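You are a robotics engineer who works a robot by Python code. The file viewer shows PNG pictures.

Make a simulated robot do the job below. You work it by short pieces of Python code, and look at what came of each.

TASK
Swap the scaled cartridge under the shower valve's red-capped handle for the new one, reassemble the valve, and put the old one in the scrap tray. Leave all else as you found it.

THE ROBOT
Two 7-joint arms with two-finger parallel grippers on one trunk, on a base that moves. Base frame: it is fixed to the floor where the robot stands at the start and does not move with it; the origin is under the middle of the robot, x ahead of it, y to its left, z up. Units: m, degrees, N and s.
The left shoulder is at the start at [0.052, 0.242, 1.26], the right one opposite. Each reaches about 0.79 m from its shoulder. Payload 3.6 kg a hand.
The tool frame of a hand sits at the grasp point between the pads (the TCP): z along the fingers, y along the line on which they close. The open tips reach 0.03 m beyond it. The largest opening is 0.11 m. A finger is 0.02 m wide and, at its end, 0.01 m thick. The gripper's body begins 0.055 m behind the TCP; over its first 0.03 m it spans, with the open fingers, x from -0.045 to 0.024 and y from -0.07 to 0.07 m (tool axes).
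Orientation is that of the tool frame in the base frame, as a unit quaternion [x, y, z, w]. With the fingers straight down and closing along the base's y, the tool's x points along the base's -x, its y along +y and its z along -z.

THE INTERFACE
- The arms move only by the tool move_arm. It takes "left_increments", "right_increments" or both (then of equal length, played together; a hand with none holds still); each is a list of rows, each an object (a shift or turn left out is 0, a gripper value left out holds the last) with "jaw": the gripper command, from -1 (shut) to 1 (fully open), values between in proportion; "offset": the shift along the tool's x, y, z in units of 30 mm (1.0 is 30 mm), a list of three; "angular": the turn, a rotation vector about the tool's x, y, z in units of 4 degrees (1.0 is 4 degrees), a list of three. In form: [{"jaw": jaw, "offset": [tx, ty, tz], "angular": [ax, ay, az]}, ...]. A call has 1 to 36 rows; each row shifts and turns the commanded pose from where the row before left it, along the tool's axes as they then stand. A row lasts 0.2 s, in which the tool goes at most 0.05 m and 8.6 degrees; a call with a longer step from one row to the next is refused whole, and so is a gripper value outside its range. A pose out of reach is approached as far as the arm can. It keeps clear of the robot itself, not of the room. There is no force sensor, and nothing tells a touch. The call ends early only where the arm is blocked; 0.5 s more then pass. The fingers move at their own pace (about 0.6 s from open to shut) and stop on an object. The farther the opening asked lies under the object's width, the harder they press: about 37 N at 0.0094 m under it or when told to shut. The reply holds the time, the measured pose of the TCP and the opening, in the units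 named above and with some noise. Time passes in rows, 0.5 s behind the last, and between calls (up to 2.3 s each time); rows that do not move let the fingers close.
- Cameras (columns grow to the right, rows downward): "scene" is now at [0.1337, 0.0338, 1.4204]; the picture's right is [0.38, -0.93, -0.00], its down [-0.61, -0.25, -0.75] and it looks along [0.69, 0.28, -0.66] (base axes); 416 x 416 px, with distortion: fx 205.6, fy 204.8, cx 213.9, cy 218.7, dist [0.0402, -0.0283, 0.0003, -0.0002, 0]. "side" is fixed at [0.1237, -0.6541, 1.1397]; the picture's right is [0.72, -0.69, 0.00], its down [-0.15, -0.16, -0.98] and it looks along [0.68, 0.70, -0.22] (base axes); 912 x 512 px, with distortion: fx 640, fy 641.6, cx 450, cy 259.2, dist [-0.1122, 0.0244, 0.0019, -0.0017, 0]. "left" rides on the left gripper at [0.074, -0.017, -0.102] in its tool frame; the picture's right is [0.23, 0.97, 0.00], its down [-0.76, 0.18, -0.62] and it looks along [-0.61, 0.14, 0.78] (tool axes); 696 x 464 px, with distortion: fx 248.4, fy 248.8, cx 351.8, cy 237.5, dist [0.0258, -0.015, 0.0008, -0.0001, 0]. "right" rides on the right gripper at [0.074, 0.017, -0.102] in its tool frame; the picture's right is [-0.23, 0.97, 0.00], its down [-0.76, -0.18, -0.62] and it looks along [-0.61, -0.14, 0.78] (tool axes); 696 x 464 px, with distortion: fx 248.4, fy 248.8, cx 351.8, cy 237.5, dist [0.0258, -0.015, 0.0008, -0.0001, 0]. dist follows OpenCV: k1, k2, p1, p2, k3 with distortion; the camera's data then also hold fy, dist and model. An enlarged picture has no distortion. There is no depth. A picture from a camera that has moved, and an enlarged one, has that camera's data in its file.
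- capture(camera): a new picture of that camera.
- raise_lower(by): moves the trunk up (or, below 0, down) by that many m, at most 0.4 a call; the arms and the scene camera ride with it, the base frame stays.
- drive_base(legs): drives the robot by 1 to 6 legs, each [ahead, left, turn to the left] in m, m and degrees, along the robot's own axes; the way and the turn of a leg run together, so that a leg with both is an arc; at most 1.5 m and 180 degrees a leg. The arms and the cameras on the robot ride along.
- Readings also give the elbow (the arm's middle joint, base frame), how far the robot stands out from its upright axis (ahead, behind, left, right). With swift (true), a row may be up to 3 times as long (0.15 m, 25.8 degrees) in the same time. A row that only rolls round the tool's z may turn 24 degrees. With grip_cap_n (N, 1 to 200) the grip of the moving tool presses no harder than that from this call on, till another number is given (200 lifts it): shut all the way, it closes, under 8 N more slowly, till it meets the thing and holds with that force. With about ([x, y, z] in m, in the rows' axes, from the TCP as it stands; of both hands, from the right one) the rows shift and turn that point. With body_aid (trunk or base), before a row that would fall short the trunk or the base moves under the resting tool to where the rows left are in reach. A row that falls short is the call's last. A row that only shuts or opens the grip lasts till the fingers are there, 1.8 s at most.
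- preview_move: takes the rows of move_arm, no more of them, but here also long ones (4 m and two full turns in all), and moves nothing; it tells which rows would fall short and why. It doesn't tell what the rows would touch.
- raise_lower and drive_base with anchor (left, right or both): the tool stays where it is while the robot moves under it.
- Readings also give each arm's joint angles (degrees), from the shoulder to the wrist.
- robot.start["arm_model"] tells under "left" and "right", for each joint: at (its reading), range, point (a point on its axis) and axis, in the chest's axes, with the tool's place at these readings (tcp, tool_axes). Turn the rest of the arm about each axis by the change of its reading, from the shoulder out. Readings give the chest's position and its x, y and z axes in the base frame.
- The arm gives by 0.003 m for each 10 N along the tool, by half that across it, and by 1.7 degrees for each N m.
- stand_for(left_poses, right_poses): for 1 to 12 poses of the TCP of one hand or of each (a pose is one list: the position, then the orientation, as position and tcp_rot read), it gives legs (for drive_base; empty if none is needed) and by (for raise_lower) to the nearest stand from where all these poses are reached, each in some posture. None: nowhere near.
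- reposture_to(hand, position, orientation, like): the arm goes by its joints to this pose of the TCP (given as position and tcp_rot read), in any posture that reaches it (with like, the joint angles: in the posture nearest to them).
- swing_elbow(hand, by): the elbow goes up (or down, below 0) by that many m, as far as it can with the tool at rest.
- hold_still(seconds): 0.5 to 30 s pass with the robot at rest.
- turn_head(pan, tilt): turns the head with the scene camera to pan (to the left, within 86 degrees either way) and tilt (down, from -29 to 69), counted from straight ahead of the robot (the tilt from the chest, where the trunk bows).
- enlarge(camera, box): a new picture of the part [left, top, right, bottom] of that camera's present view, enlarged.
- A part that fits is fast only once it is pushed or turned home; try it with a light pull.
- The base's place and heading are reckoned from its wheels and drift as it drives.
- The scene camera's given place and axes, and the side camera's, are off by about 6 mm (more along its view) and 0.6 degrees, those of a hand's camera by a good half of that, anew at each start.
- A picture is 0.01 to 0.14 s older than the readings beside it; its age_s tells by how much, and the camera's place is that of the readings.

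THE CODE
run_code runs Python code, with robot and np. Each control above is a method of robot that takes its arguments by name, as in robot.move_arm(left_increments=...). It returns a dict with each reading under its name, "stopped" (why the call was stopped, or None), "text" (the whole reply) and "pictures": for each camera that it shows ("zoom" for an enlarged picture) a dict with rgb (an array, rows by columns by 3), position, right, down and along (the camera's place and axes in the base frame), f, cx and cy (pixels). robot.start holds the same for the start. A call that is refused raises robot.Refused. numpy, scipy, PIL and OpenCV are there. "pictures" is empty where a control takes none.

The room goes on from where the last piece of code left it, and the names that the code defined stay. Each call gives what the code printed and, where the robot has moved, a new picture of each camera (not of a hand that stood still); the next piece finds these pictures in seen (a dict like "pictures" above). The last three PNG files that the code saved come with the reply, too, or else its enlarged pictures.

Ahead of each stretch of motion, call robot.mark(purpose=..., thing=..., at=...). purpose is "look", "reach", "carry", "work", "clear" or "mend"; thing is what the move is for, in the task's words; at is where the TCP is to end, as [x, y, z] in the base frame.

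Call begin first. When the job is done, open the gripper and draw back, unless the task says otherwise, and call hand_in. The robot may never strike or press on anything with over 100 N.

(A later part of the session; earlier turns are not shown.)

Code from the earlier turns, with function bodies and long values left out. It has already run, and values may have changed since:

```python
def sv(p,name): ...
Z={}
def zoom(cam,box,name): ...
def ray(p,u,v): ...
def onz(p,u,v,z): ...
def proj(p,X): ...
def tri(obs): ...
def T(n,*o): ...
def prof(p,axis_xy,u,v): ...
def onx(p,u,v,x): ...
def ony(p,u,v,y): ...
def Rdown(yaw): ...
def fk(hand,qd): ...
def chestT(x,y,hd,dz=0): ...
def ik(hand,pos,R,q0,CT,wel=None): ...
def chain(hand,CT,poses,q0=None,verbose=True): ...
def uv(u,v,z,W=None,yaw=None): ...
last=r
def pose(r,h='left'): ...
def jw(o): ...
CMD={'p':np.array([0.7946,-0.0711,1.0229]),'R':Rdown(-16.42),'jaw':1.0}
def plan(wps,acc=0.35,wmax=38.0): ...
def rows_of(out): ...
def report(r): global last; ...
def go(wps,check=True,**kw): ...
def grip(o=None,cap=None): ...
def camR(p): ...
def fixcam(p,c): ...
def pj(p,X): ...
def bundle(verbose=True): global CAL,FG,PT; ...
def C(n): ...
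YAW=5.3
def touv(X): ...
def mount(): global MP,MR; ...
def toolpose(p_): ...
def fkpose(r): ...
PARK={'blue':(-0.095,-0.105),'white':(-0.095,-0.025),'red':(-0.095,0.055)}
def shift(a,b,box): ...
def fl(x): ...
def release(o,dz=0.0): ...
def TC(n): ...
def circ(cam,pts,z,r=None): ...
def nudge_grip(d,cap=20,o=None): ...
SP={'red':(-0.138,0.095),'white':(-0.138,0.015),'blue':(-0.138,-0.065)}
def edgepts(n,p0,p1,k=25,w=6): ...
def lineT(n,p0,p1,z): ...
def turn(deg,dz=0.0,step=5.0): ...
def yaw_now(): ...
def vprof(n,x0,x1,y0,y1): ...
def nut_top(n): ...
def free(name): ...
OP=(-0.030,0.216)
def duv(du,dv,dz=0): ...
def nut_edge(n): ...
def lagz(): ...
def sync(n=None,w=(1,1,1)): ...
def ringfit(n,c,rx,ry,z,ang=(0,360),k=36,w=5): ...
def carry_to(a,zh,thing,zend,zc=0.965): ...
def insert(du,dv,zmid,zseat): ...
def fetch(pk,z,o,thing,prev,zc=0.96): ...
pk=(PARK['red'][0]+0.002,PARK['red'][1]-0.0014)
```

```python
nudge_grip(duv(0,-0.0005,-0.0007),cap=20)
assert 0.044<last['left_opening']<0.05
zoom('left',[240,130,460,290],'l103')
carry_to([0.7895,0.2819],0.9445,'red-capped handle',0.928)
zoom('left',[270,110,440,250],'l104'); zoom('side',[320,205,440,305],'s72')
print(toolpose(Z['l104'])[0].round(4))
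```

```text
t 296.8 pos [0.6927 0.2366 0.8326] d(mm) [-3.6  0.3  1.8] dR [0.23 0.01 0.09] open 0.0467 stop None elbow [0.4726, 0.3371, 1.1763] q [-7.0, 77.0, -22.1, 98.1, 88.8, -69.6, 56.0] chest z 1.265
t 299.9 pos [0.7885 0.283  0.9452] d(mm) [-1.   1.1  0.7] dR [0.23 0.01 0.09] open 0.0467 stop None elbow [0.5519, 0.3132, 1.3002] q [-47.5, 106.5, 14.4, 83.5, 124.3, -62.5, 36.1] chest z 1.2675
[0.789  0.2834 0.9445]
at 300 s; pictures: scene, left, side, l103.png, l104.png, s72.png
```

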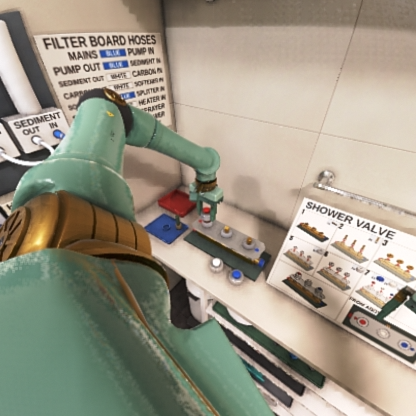

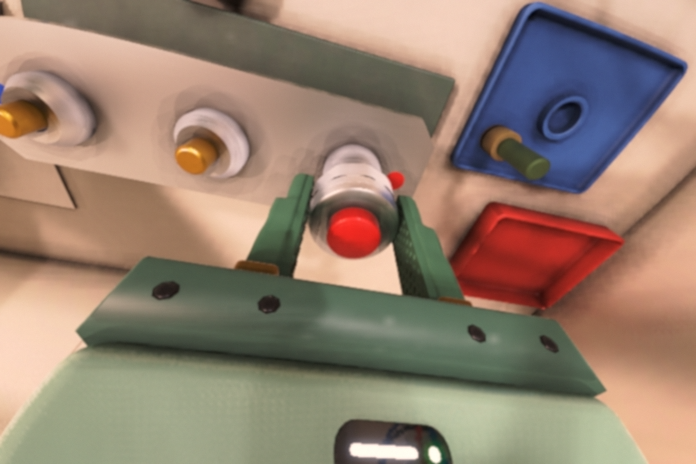

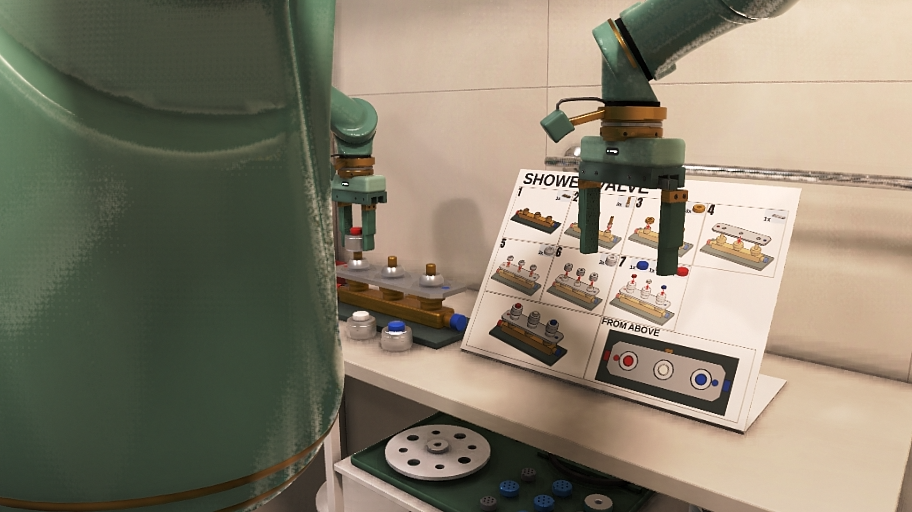

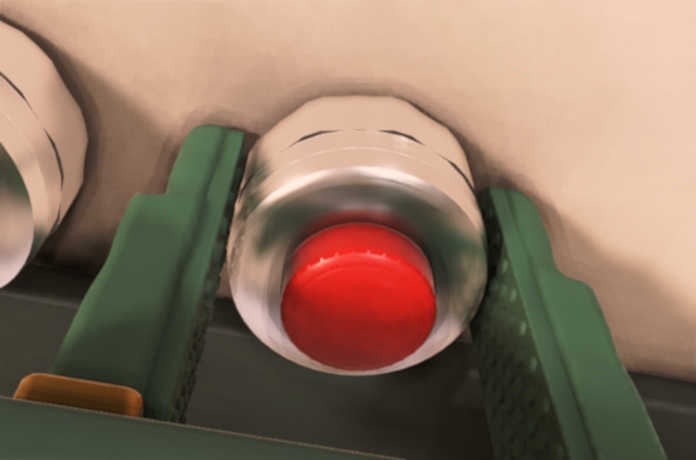

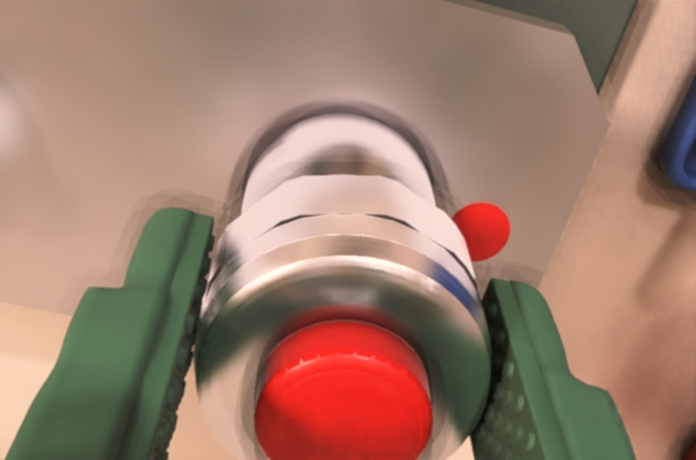

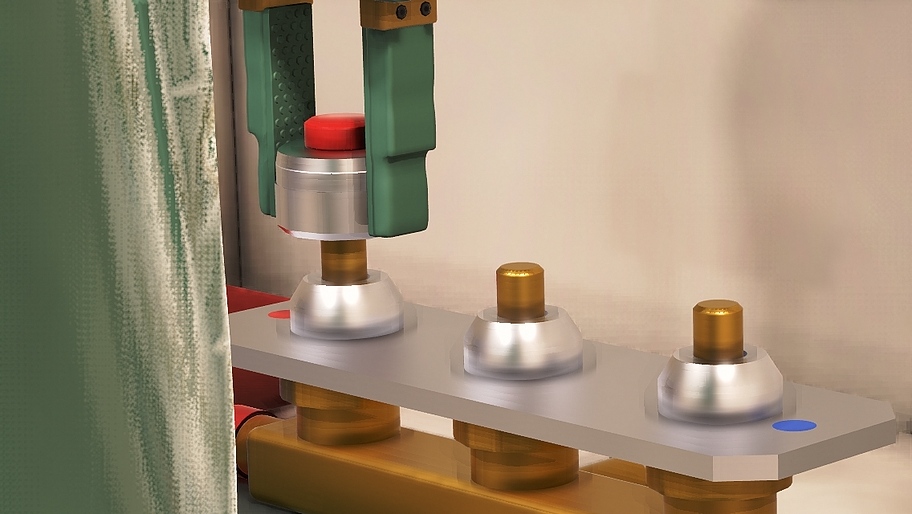

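```python
p=CMD['p'].copy()
go([dict(p=[p[0],p[1],0.9255],v=0.018)])
zoom('left',[240,130,460,290],'l105'); zoom('side',[320,225,480,345],'s73')
print(shift('s1','s73',(238,45,290,85)))
```

```text
t 301.4 pos [0.7871 0.2831 0.9286] d(mm) [-2.4  1.2  3.1] dR [0.11 0.12 0.09] open 0.0467 stop None elbow [0.5571, 0.3079, 1.2963] q [-53.3, 108.1, 16.3, 81.7, 125.4, -58.5, 33.7] chest z 1.267
(array([164.72, 374.59], dtype=float32), 0.863)
at 301 s; pictures: scene, left, side, l105.png, s73.png
```

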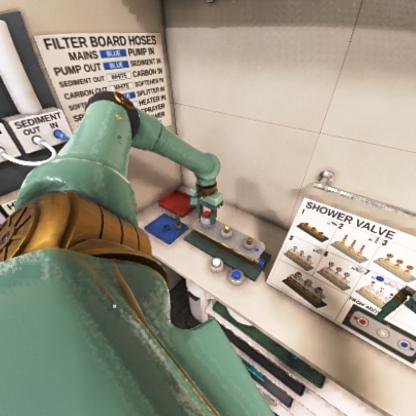

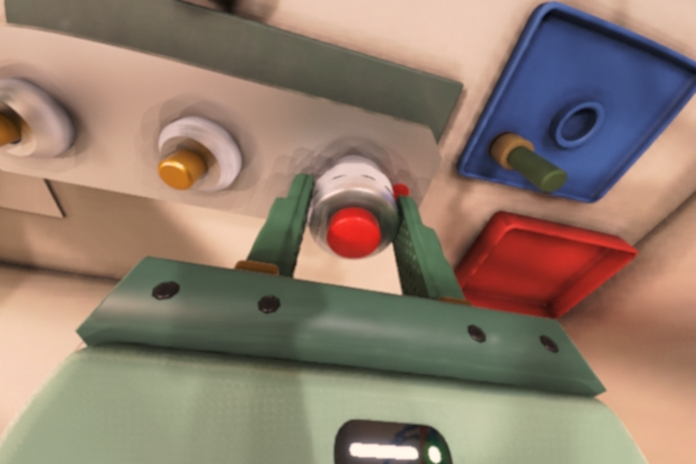

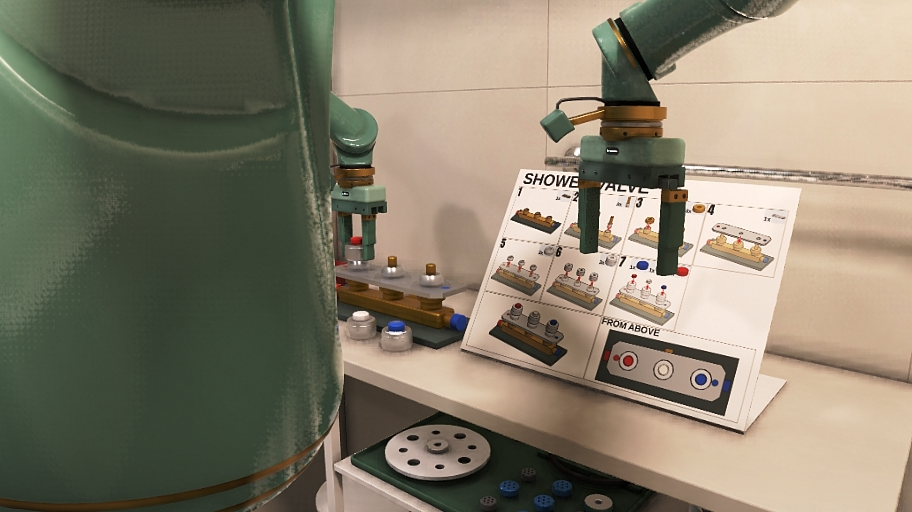

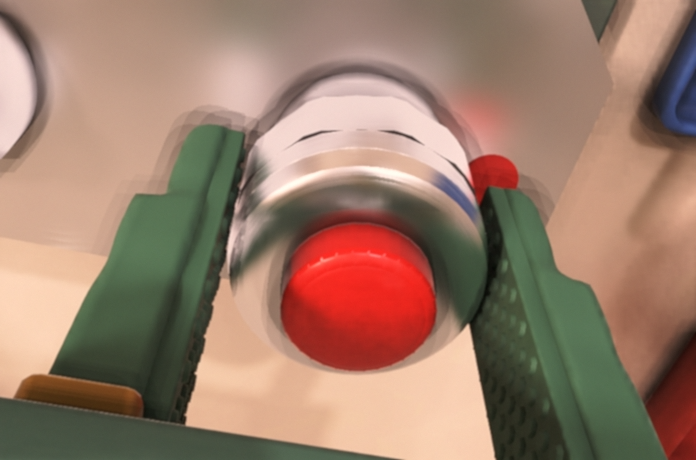

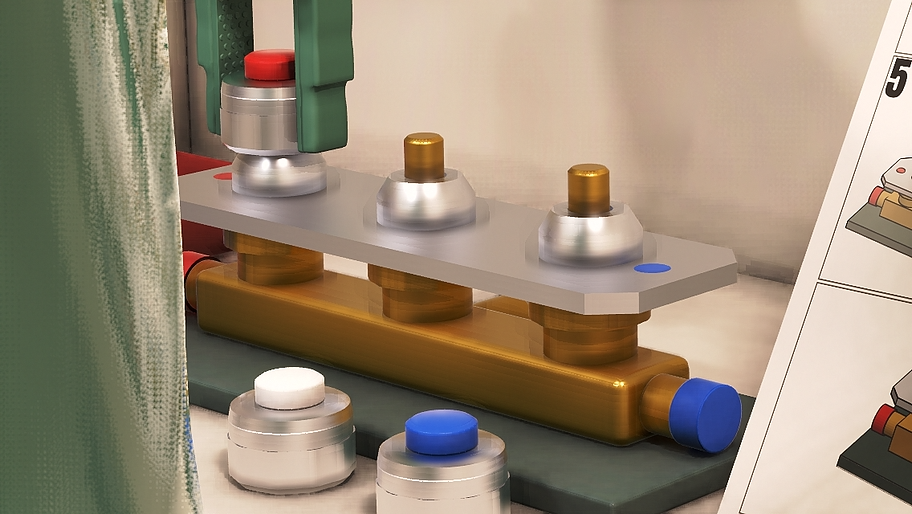

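```python
robot.mark(purpose='clear',thing='red-capped handle',at=fl([*CMD['p'][:2],0.985]))
release(0.064,0.002)
pk=(PARK['white'][0]+0.0026,PARK['white'][1]-0.0002)
fetch(pk,0.8310,0.064,'white-capped handle',None,zc=0.988)
zoom('left',[240,130,460,290],'l106'); zoom('side',[320,225,480,345],'s74')
print(shift('l17','l106',(275,215,445,380)),toolpose(Z['l106'])[0].round(4))
```

```text
t 302.4 pos [0.788  0.2819 0.9266] d(mm) [-1.5  0.  -0.9] dR [0.11 0.12 0.09] open 0.0643 stop None elbow [0.5615, 0.3048, 1.2981] q [-52.9, 108.0, 16.2, 81.8, 125.3, -58.7, 33.9] chest z 1.2658
t 306.5 pos [0.7012 0.1591 0.8354] d(mm) [-2.9  0.7  4.4] dR [-0.11 -0.01  0.09] open 0.0643 stop None elbow [0.6474, 0.2099, 1.3039] q [-67.6, 133.2, 1.7, 103.2, 91.2, -16.8, 74.1] chest z 1.2692
(array([  0.3, -11. ], dtype=float32), 0.992) [0.7036 0.1586 0.835 ]
at 306 s; pictures: scene, left, side, l106.png, s74.png
```

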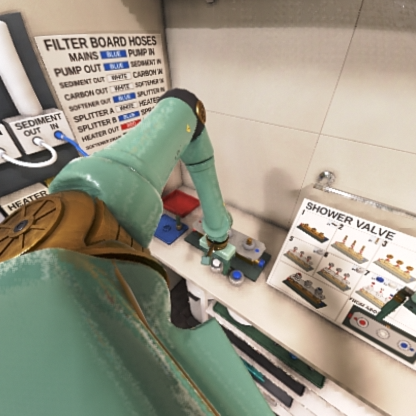

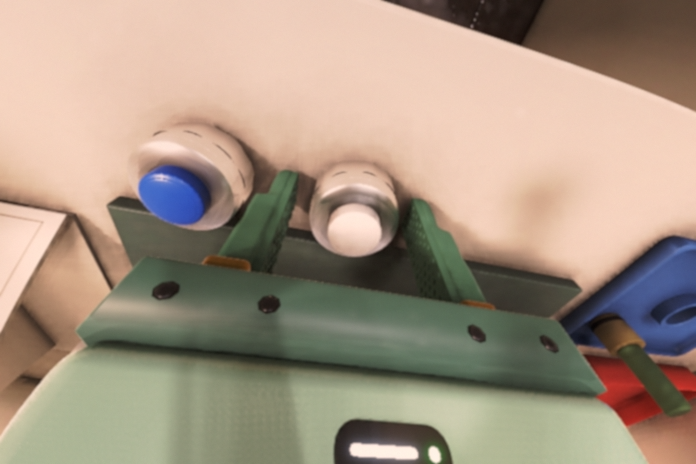

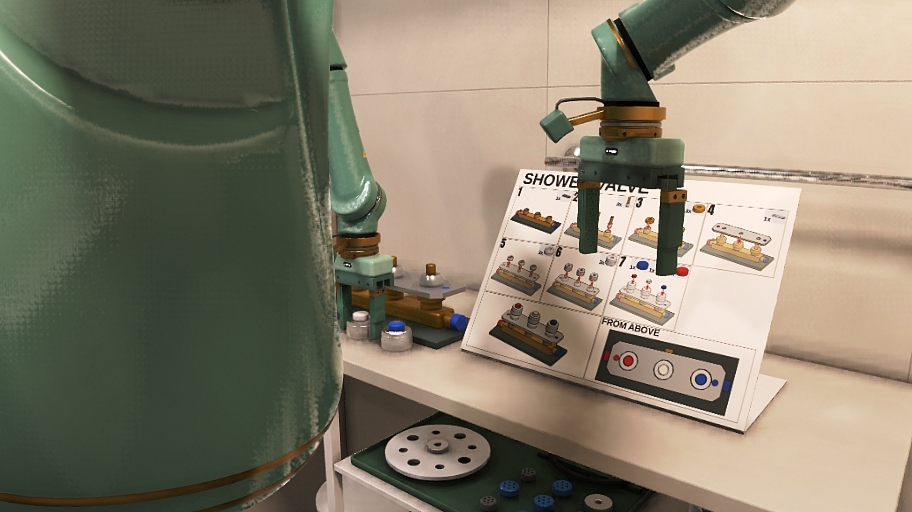

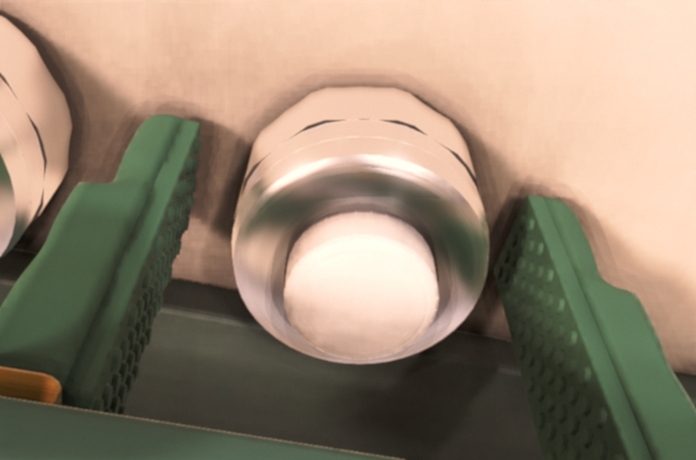

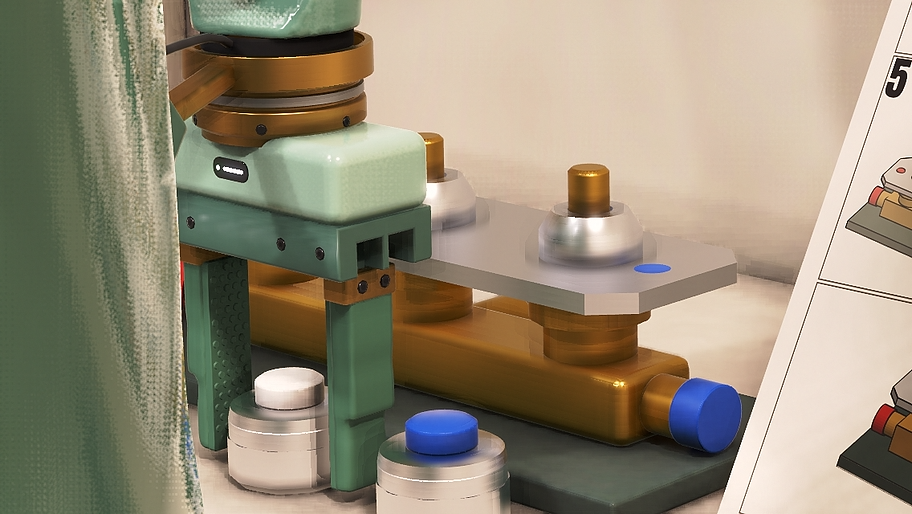

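```python
CT=(np.array(last['chest axes']).T,np.array(last['chest position'])); qn=np.array(last['left_joint angles'])
print(last['text'])
LP=[('wpark',uv(-0.095,-0.025,0.832),YAW),('up',uv(-0.095,-0.025,0.96),YAW),('white',uv(0,0,0.928),YAW),('up',uv(0,0,0.988),YAW),('bpark hi',uv(-0.095,-0.105,0.97),YAW),('bpark',uv(-0.095,-0.105,0.831),YAW),('blue hi',uv(0,-0.09,0.965),YAW),('blue',uv(0,-0.09,0.928),YAW),('up',uv(0,-0.09,0.99),YAW),('old hi',uv(*OP,0.97),YAW),('old',uv(*OP,0.866),YAW),('tray',[0.85,0.51,0.87],YAW)]
chain('left',CT,LP,qn)
Z['lK']=seen['left']
for u,v in [(282,164),(384,55),(245,-20)]: pass
for n,u,v in [('FR',636,207),('FL',400,137),('BL',652,81)]: print(n,onz(C('s2'),u,v,0.827).round(3))
for n,u,v in [('FR',281,137),('BR',384,54)]: print(n,onz(C('h11'),u,v,0.826).round(3),onz(C('h11'),u,v+27,0.80).round(3))
for u,v in [(500,213),(640,254),(566,316)]: print(onz(C('lF'),u,v,0.826).round(3))
```

```text
time_s: 306.5
left_position: [0.7012, 0.1591, 0.8354]
left_tcp_rot: [-0.047, 0.999, -0.001, 0.0]
left_opening: 0.0643
left_joint angles: [-67.6, 133.2, 1.7, 103.2, 91.2, -16.8, 74.1]
left_elbow: [0.6474, 0.2099, 1.3039]
right_position: [0.7162, -0.3041, 1.023]
right_tcp_rot: [0.142, 0.99, 0.001, -0.001]
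right_opening: 0.1099
right_joint angles: [96.4, 9.9, -102.2, 82.9, -115.0, 93.7, -135.5]
right_elbow: [0.5334, -0.5238, 1.2694]
left joints allow a turn about the tool's z of: [250.0, -100.0]
trunk travel left (down, up): [-0.379, 0.384]
robot x, y, heading: [0.2581, -0.1645, -16.4]
stands out: [0.535, 0.325, 0.54, 0.333]
chest position: [0.2914, -0.1734, 1.2692]
chest axes: [[0.9557, -0.282, -0.0844], [0.283, 0.9591, -0.0005], [0.0811, -0.0234, 0.9964]]
head pan, tilt: [58.0, 42.1]
   wpark [-66. 133.   0. 105.  89. -16.  76.] err 0.009 elbow [0.646 0.21  1.31 ]
   up [-35. 131. -12. 118. 111. -31.  61.] err 0.000 elbow [0.589 0.24  1.404]
   white [-54. 125.   8.  91. 129. -44.  42.] err 0.000 elbow [0.613 0.248 1.337]
   up [-40. 124.   3.  95. 132. -52.  44.] err 0.000 elbow [0.59  0.258 1.373]
   bpark hi [-41. 143.  -1. 121. 112. -29.  74.] err 0.000 elbow [0.623 0.177 1.418]
   bpark [-66. 147.   2. 109.  82. -14.  96.] err 0.024 elbow [0.673 0.142 1.326]
   blue hi [-52. 134.  14.  97. 129. -47.  57.] err 0.000 elbow [0.633 0.206 1.366]
   blue [-59. 135.  15.  94. 127. -42.  56.] err 0.000 elbow [0.646 0.198 1.342]
   up [-47. 134.  13.  99. 131. -50.  57.] err 0.000 elbow [0.624 0.211 1.38 ]
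   old hi [-14. 102. -23.  72. 135. -66.  13.] err 0.000 elbow [0.506 0.336 1.31 ]
   old [-66. 111.   0.  64. 160. -42. -10.] err 0.008 elbow [0.57  0.3   1.276]
   tray [-66. 111.   3.  50. 164. -49. -14.] err 0.099 elbow [0.571 0.3   1.277]
FR [0.795 0.439 0.827]
FL [0.788 0.575 0.827]
BL [0.901 0.594 0.827]
FR [0.804 0.448 0.826] [0.802 0.449 0.8  ]
BR [0.929 0.464 0.826] [0.927 0.463 0.8  ]
[0.795 0.43  0.826]
[0.79  0.608 0.826]
[0.905 0.626 0.826]
at 306 s; pictures: none, as the robot has not moved
```

```python
grip(cap=20)
assert 0.044<last['left_opening']<0.05
zoom('left',[240,130,460,290],'l107')
carry_to([0.7985,0.1924],0.9485,'white-capped handle',0.932,zc=0.968)
zoom('left',[270,110,440,250],'l108'); zoom('side',[340,205,440,305],'s75')
print(toolpose(Z['l108'])[0].round(4))
```

```text
t 307.5 pos [0.702  0.1589 0.836 ] d(mm) [-2.1  0.5  5. ] dR [-0.22 -0.13 -0.03] open 0.0471 stop None elbow [0.643, 0.2148, 1.3048] q [-64.7, 132.4, 0.3, 105.0, 90.7, -17.0, 74.2] chest z 1.2605
t 310.6 pos [0.7991 0.1929 0.9522] d(mm) [0.6 0.5 3.7] dR [-0.01  0.23  0.09] open 0.0474 stop None elbow [0.6027, 0.2553, 1.3457] q [-47.1, 123.8, 6.5, 92.3, 130.8, -49.3, 42.8] chest z 1.2636
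[0.7983 0.1925 0.9514]
at 311 s; pictures: scene, left, side, l107.png, l108.png, s75.png
```

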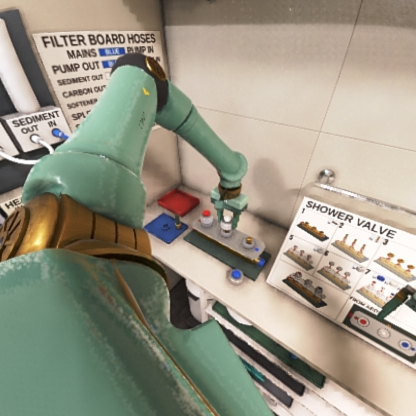

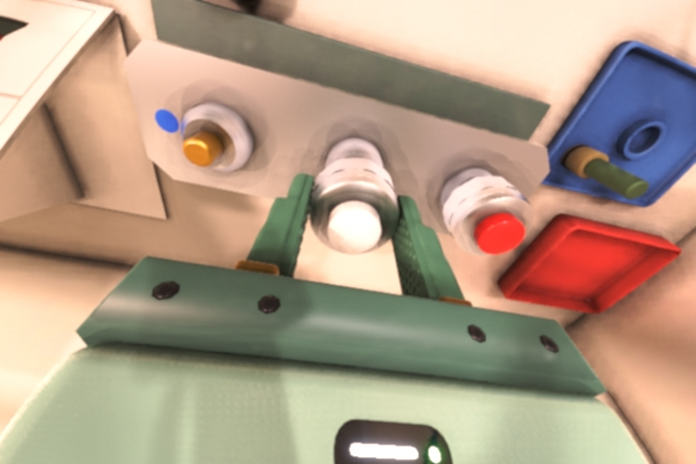

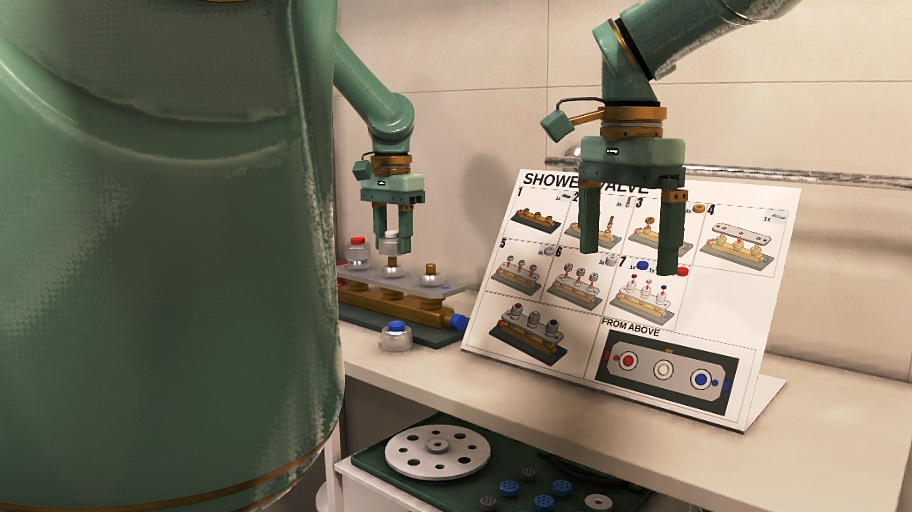

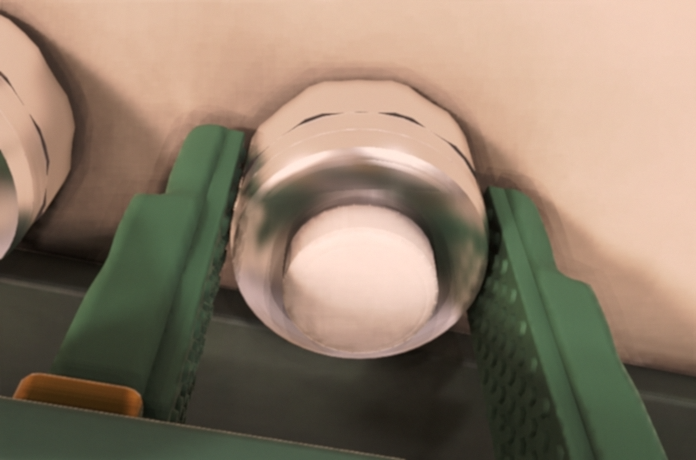

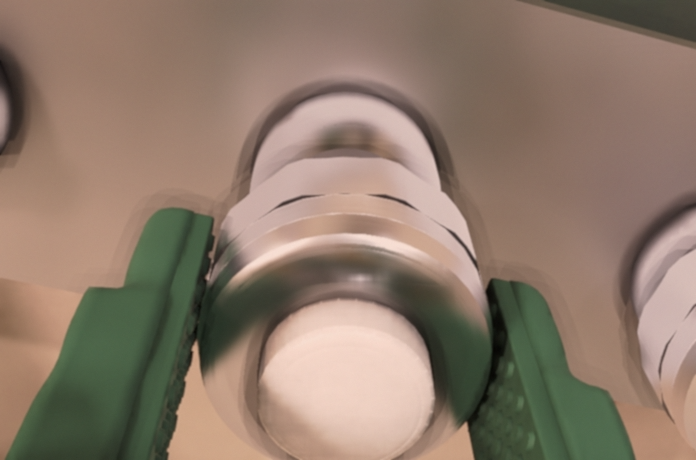

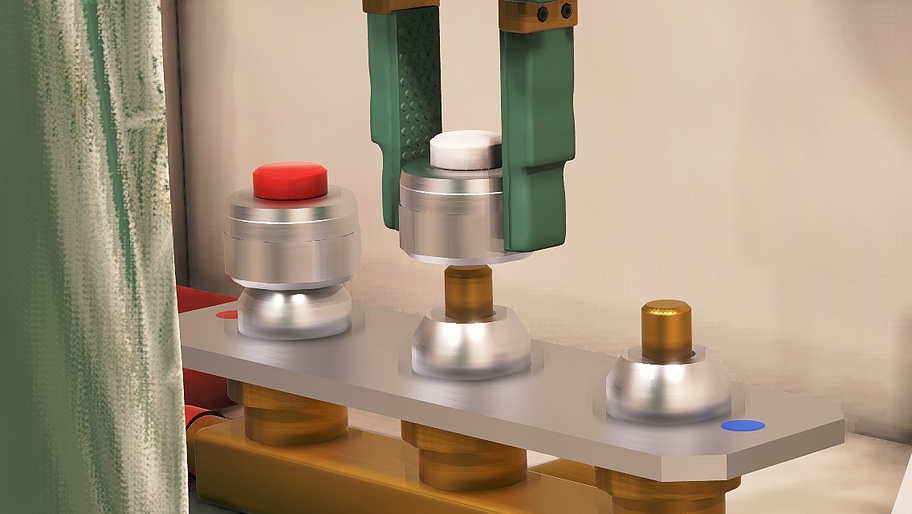

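```python
p=CMD['p']+duv(-0.0001,0.0008)
go([dict(p=p+[0,0,-0.002],v=0.012,r=0),dict(p=[p[0],p[1],0.9275],v=0.018)])
zoom('left',[240,130,460,290],'l109'); zoom('side',[320,225,480,345],'s76')
# joint-space path back to the earlier posture, computed only
CT=(np.array(last['chest axes']).T,np.array(last['chest position'])); C_,c_=CT
for zs,ze in ((1.01,1.01),(1.03,1.0)):
    qa=chain('left',CT,[('a',uv(-0.03,-0.01,zs),YAW)],None if False else np.array(last['left_joint angles']),verbose=False) if False else ik('left',uv(-0.04,-0.02,zs),Rdown(YAW),np.array(last['left_joint angles']),CT)[0]
    qb=ik('left',uv(-0.095,-0.105,ze),Rdown(YAW),np.array([55,72,-60,120,111,-108,100.]),CT)[0]
    print(qa.round(0),qb.round(0))
    for s in np.linspace(0,1,7):
        pp,Rm,pts=fk('left',qa+(qb-qa)*s); X=C_@pp+c_; print('  ',touv(X),X[2].round(3),(C_@Rm)[:,2].round(2),'elbow',(C_@pts[3]+c_).round(3))
```

```text
t 312.3 pos [0.7972 0.1931 0.9312] d(mm) [-1.1 -0.1  3.7] dR [-0.01  0.23  0.09] open 0.0474 stop None elbow [0.6095, 0.2503, 1.3337] q [-51.7, 124.0, 8.2, 90.8, 129.7, -46.6, 42.0] chest z 1.2636
[-28. 129.  -7. 108. 130. -48.  50.] [  56.   77.  -59.  123.  113. -107.  100.]
   [-0.04 -0.02] 1.01 [ 0.  0. -1.] elbow [0.572 0.252 1.407]
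   [-0.0654  0.0167] 1.02 [-0.03 -0.01 -1.  ] elbow [0.529 0.294 1.394]
   [-0.0911  0.0268] 1.014 [-0.07 -0.04 -1.  ] elbow [0.497 0.325 1.362]
   [-0.1089  0.0133] 1.002 [-0.11 -0.08 -0.99] elbow [0.482 0.343 1.319]
   [-0.1151 -0.0177] 0.993 [-0.12 -0.09 -0.99] elbow [0.486 0.346 1.274]
   [-0.1098 -0.0591] 0.994 [-0.09 -0.06 -0.99] elbow [0.508 0.337 1.237]
   [-0.095 -0.105] 1.01 [ 0.  0. -1.] elbow [0.543 0.315 1.214]
[-24. 129.  -8. 109. 133. -51.  49.] [  54.   77.  -59.  123.  111. -105.   99.]
   [-0.04 -0.02] 1.03 [ 0.  0. -1.] elbow [0.563 0.252 1.419]
   [-0.0661  0.0168] 1.033 [-0.03 -0.01 -1.  ] elbow [0.522 0.294 1.401]
   [-0.0916  0.0274] 1.022 [-0.07 -0.05 -1.  ] elbow [0.493 0.325 1.366]
   [-0.1089  0.0146] 1.005 [-0.11 -0.08 -0.99] elbow [0.48  0.343 1.321]
   [-0.1148 -0.016 ] 0.992 [-0.12 -0.08 -0.99] elbow [0.485 0.347 1.274]
   [-0.1095 -0.0577] 0.989 [-0.09 -0.06 -0.99] elbow [0.508 0.337 1.236]
   [-0.095 -0.105] 1.0 [ 0.  0. -1.] elbow [0.543 0.315 1.211]
at 312 s; pictures: scene, left, side, l109.png, s76.png
```

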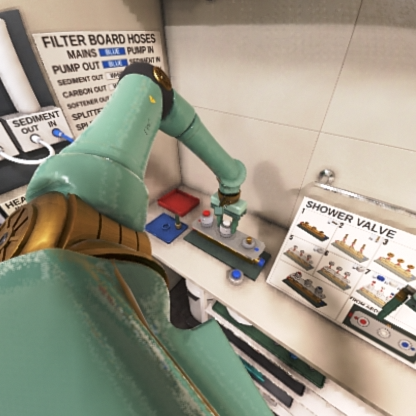

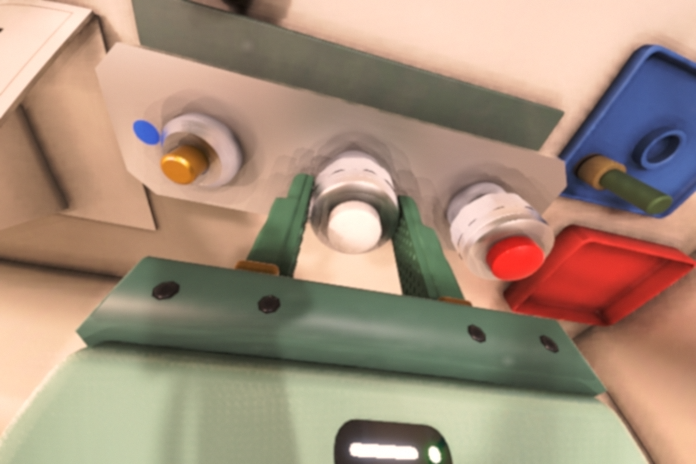

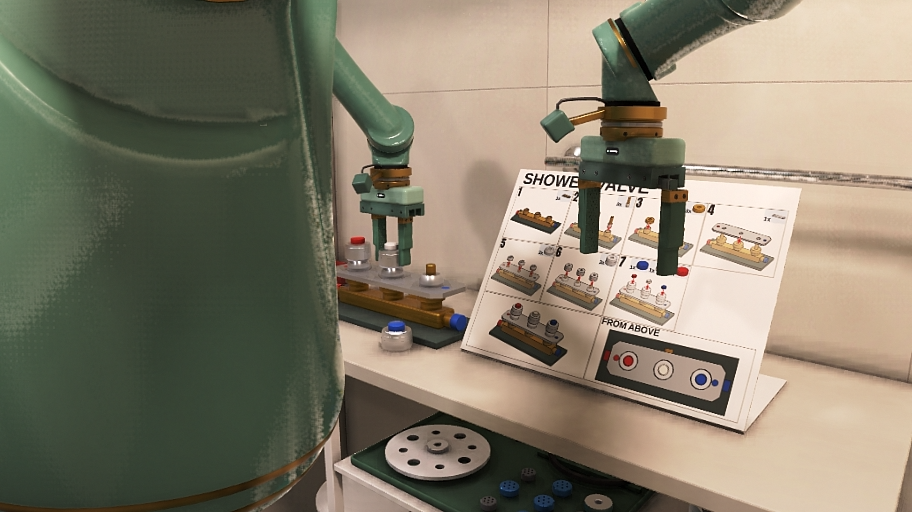

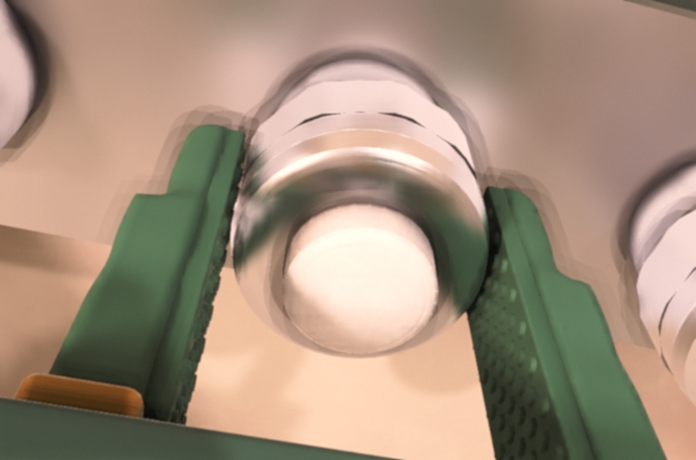

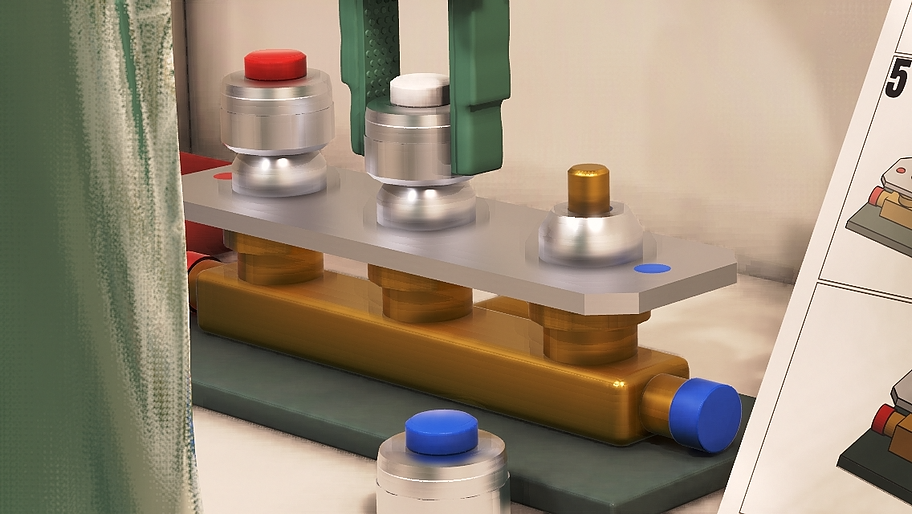

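```python
robot.mark(purpose='clear',thing='white-capped handle',at=fl(uv(-0.02,-0.005,1.005)))
release(0.064)
go([dict(p=[*CMD['p'][:2],0.988],v=0.1,r=0.012),dict(p=uv(-0.02,-0.005,1.005),v=0.1)])
pk=(PARK['blue'][0]+0.0003,PARK['blue'][1]-0.0003)
robot.mark(purpose='reach',thing='blue-capped handle',at=fl(uv(*pk,0.832)))
Rq=Rdown(YAW); tp=uv(*pk,0.99)
r=robot.reposture_to(hand='left',position=fl(tp),orientation=[float(x) for x in Rq.as_quat()],like=[54,75,-59,122,110,-105,99])
CMD['p']=tp; CMD['R']=Rq; report(r)
assert r['stopped'] is None and r['left_joint angles'][1]<90
sync()
go([dict(p=uv(*pk,0.87),v=0.14),dict(p=uv(*pk,0.8335),v=0.05)])
zoom('left',[240,130,460,290],'l110'); zoom('side',[320,225,480,345],'s77')
print(shift('l12','l110',(275,215,445,380)),toolpose(Z['l110'])[0].round(4))
```

```text
t 312.9 pos [0.7969 0.1931 0.9303] d(mm) [-1.4 -0.1  2.8] dR [ 0.12 -0.11 -0.03] open 0.0641 stop None elbow [0.6086, 0.2508, 1.3381] q [-51.7, 124.3, 7.9, 91.2, 129.0, -45.9, 42.6] chest z 1.2636
t 314.7 pos [0.7754 0.1861 1.0081] d(mm) [1.1 0.9 3.1] dR [ 0.01 -0.11 -0.03] open 0.0641 stop None elbow [0.567, 0.2688, 1.3872] q [-29.1, 123.5, -2.9, 102.6, 130.2, -54.9, 48.5] chest z 1.2636
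t 317.5 pos [0.7089 0.0789 0.9909] d(mm) [-0.3  0.5  0.9] dR [ 0.11  0.01 -0.14] open 0.0641 stop None elbow [0.5443, 0.3141, 1.2016] q [52.6, 76.4, -58.3, 122.8, 109.8, -104.9, 98.7] chest z 1.2603
sync [0.7089 0.0789 0.9909]
t 319.8 pos [0.7098 0.0792 0.8321] d(mm) [ 0.6  0.8 -1.4] dR [ 0.11  0.01 -0.14] open 0.0641 stop None elbow [0.5451, 0.2868, 1.135] q [36.7, 65.5, -63.6, 106.3, 83.9, -83.0, 86.2] chest z 1.2603
(array([ 2.02, -6.43], dtype=float32), 0.969) [0.7107 0.0798 0.8321]
at 320 s; pictures: scene, left, side, l110.png, s77.png
```

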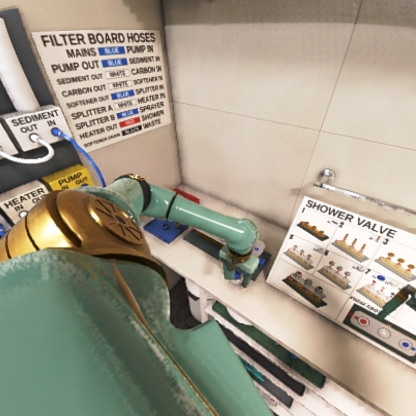

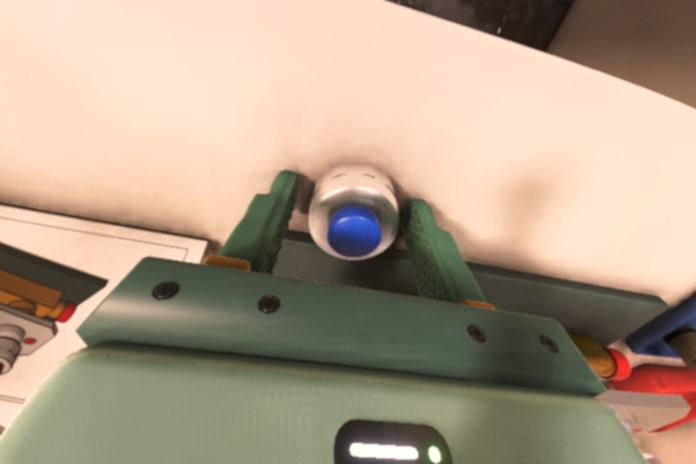

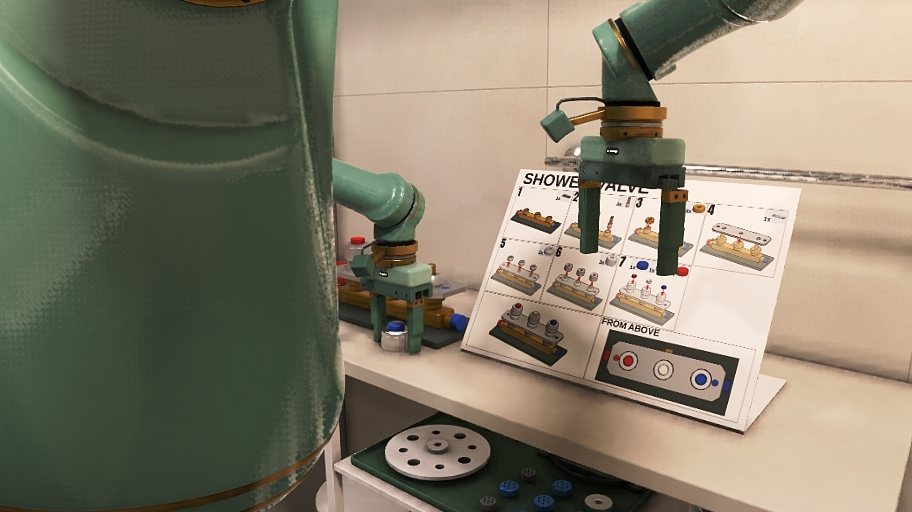

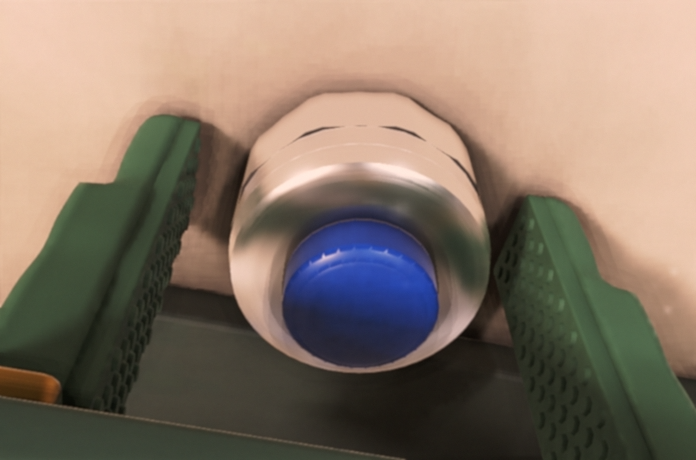

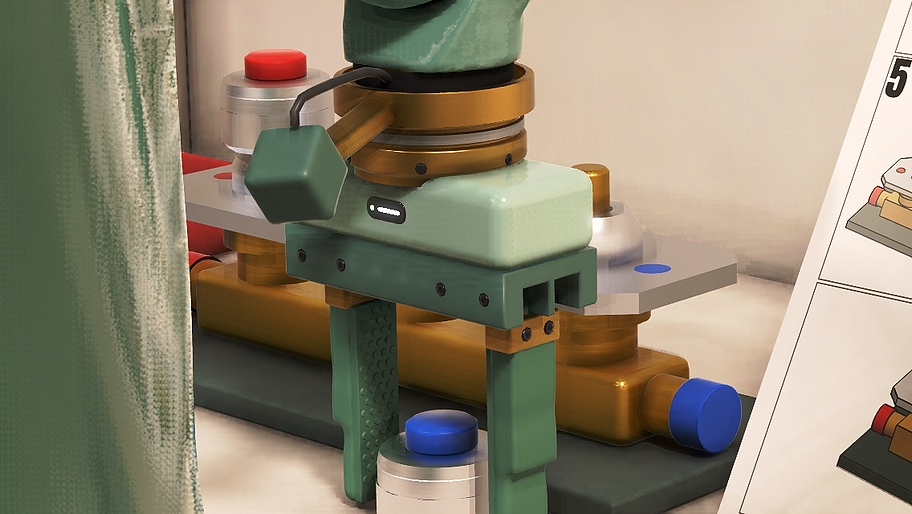

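```python
grip(cap=20)
assert 0.044<last['left_opening']<0.05
zoom('left',[240,130,460,290],'l111')
carry_to([0.8030,0.1026],0.947,'blue-capped handle',0.929,zc=0.968)
zoom('left',[270,110,440,250],'l112'); zoom('side',[380,205,490,305],'s78')
print(toolpose(Z['l112'])[0].round(4))
```

```text
t 321.0 pos [0.7103 0.0788 0.8324] d(mm) [ 1.1  0.4 -1.1] dR [ 0.    0.   -0.14] open 0.047 stop None elbow [0.5447, 0.2886, 1.132] q [36.8, 65.4, -63.5, 106.2, 84.1, -83.1, 86.0] chest z 1.2603
t 324.1 pos [0.8036 0.1018 0.9468] d(mm) [ 0.6 -0.8 -0.2] dR [-0.01  0.23 -0.26] open 0.047 stop None elbow [0.5763, 0.2754, 1.1683] q [52.8, 65.1, -56.9, 96.4, 105.4, -103.6, 81.0] chest z 1.2603
[0.8043 0.1023 0.9459]
at 324 s; pictures: scene, left, side, l111.png, l112.png, s78.png
```

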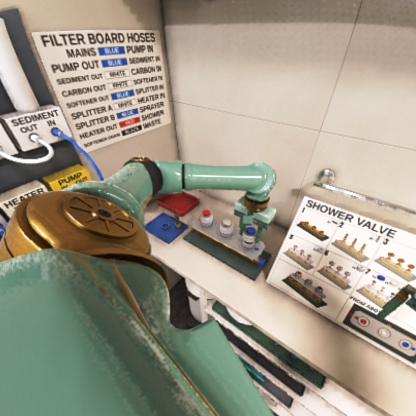

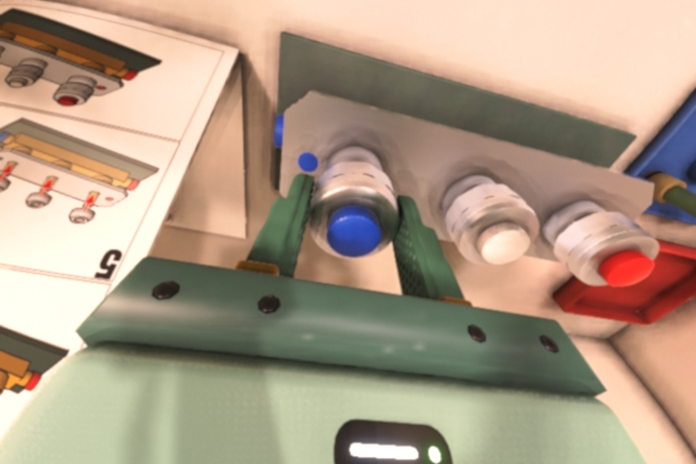

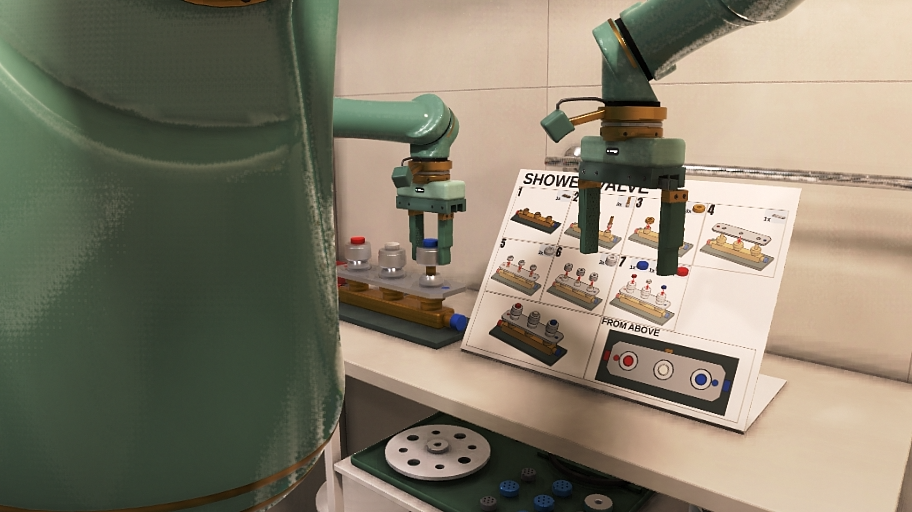

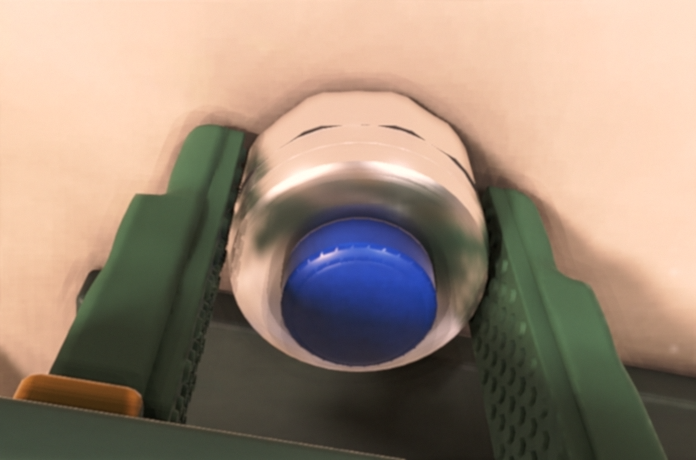

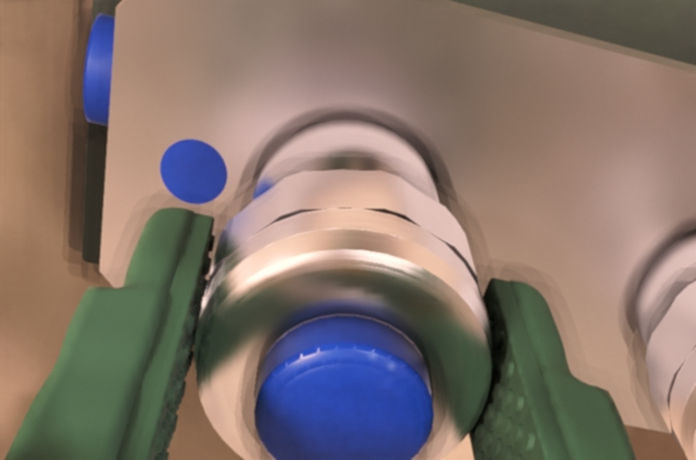

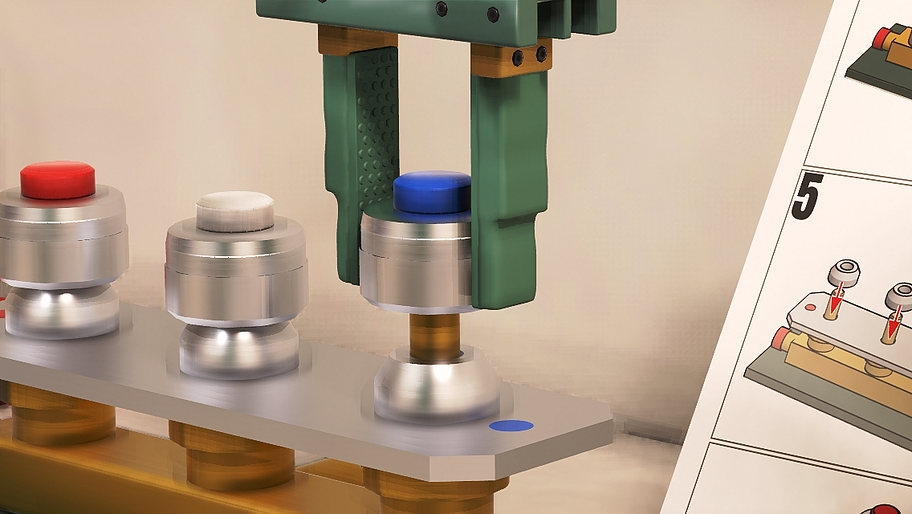

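```python
p=CMD['p']+duv(0.0006,0.0016)
go([dict(p=p+[0,0,-0.001],v=0.012,r=0),dict(p=[p[0],p[1],0.9275],v=0.018)])
zoom('left',[240,130,460,290],'l113'); zoom('side',[380,205,490,305],'s79')
```

```text
t 325.9 pos [0.8036 0.103  0.9287] d(mm) [ 0.2 -1.2  1.2] dR [-0.01  0.11 -0.26] open 0.047 stop None elbow [0.5762, 0.2767, 1.1565] q [50.9, 64.2, -57.0, 94.6, 102.8, -100.7, 78.6] chest z 1.2606
at 326 s; pictures: scene, left, side, l113.png, s79.png
```

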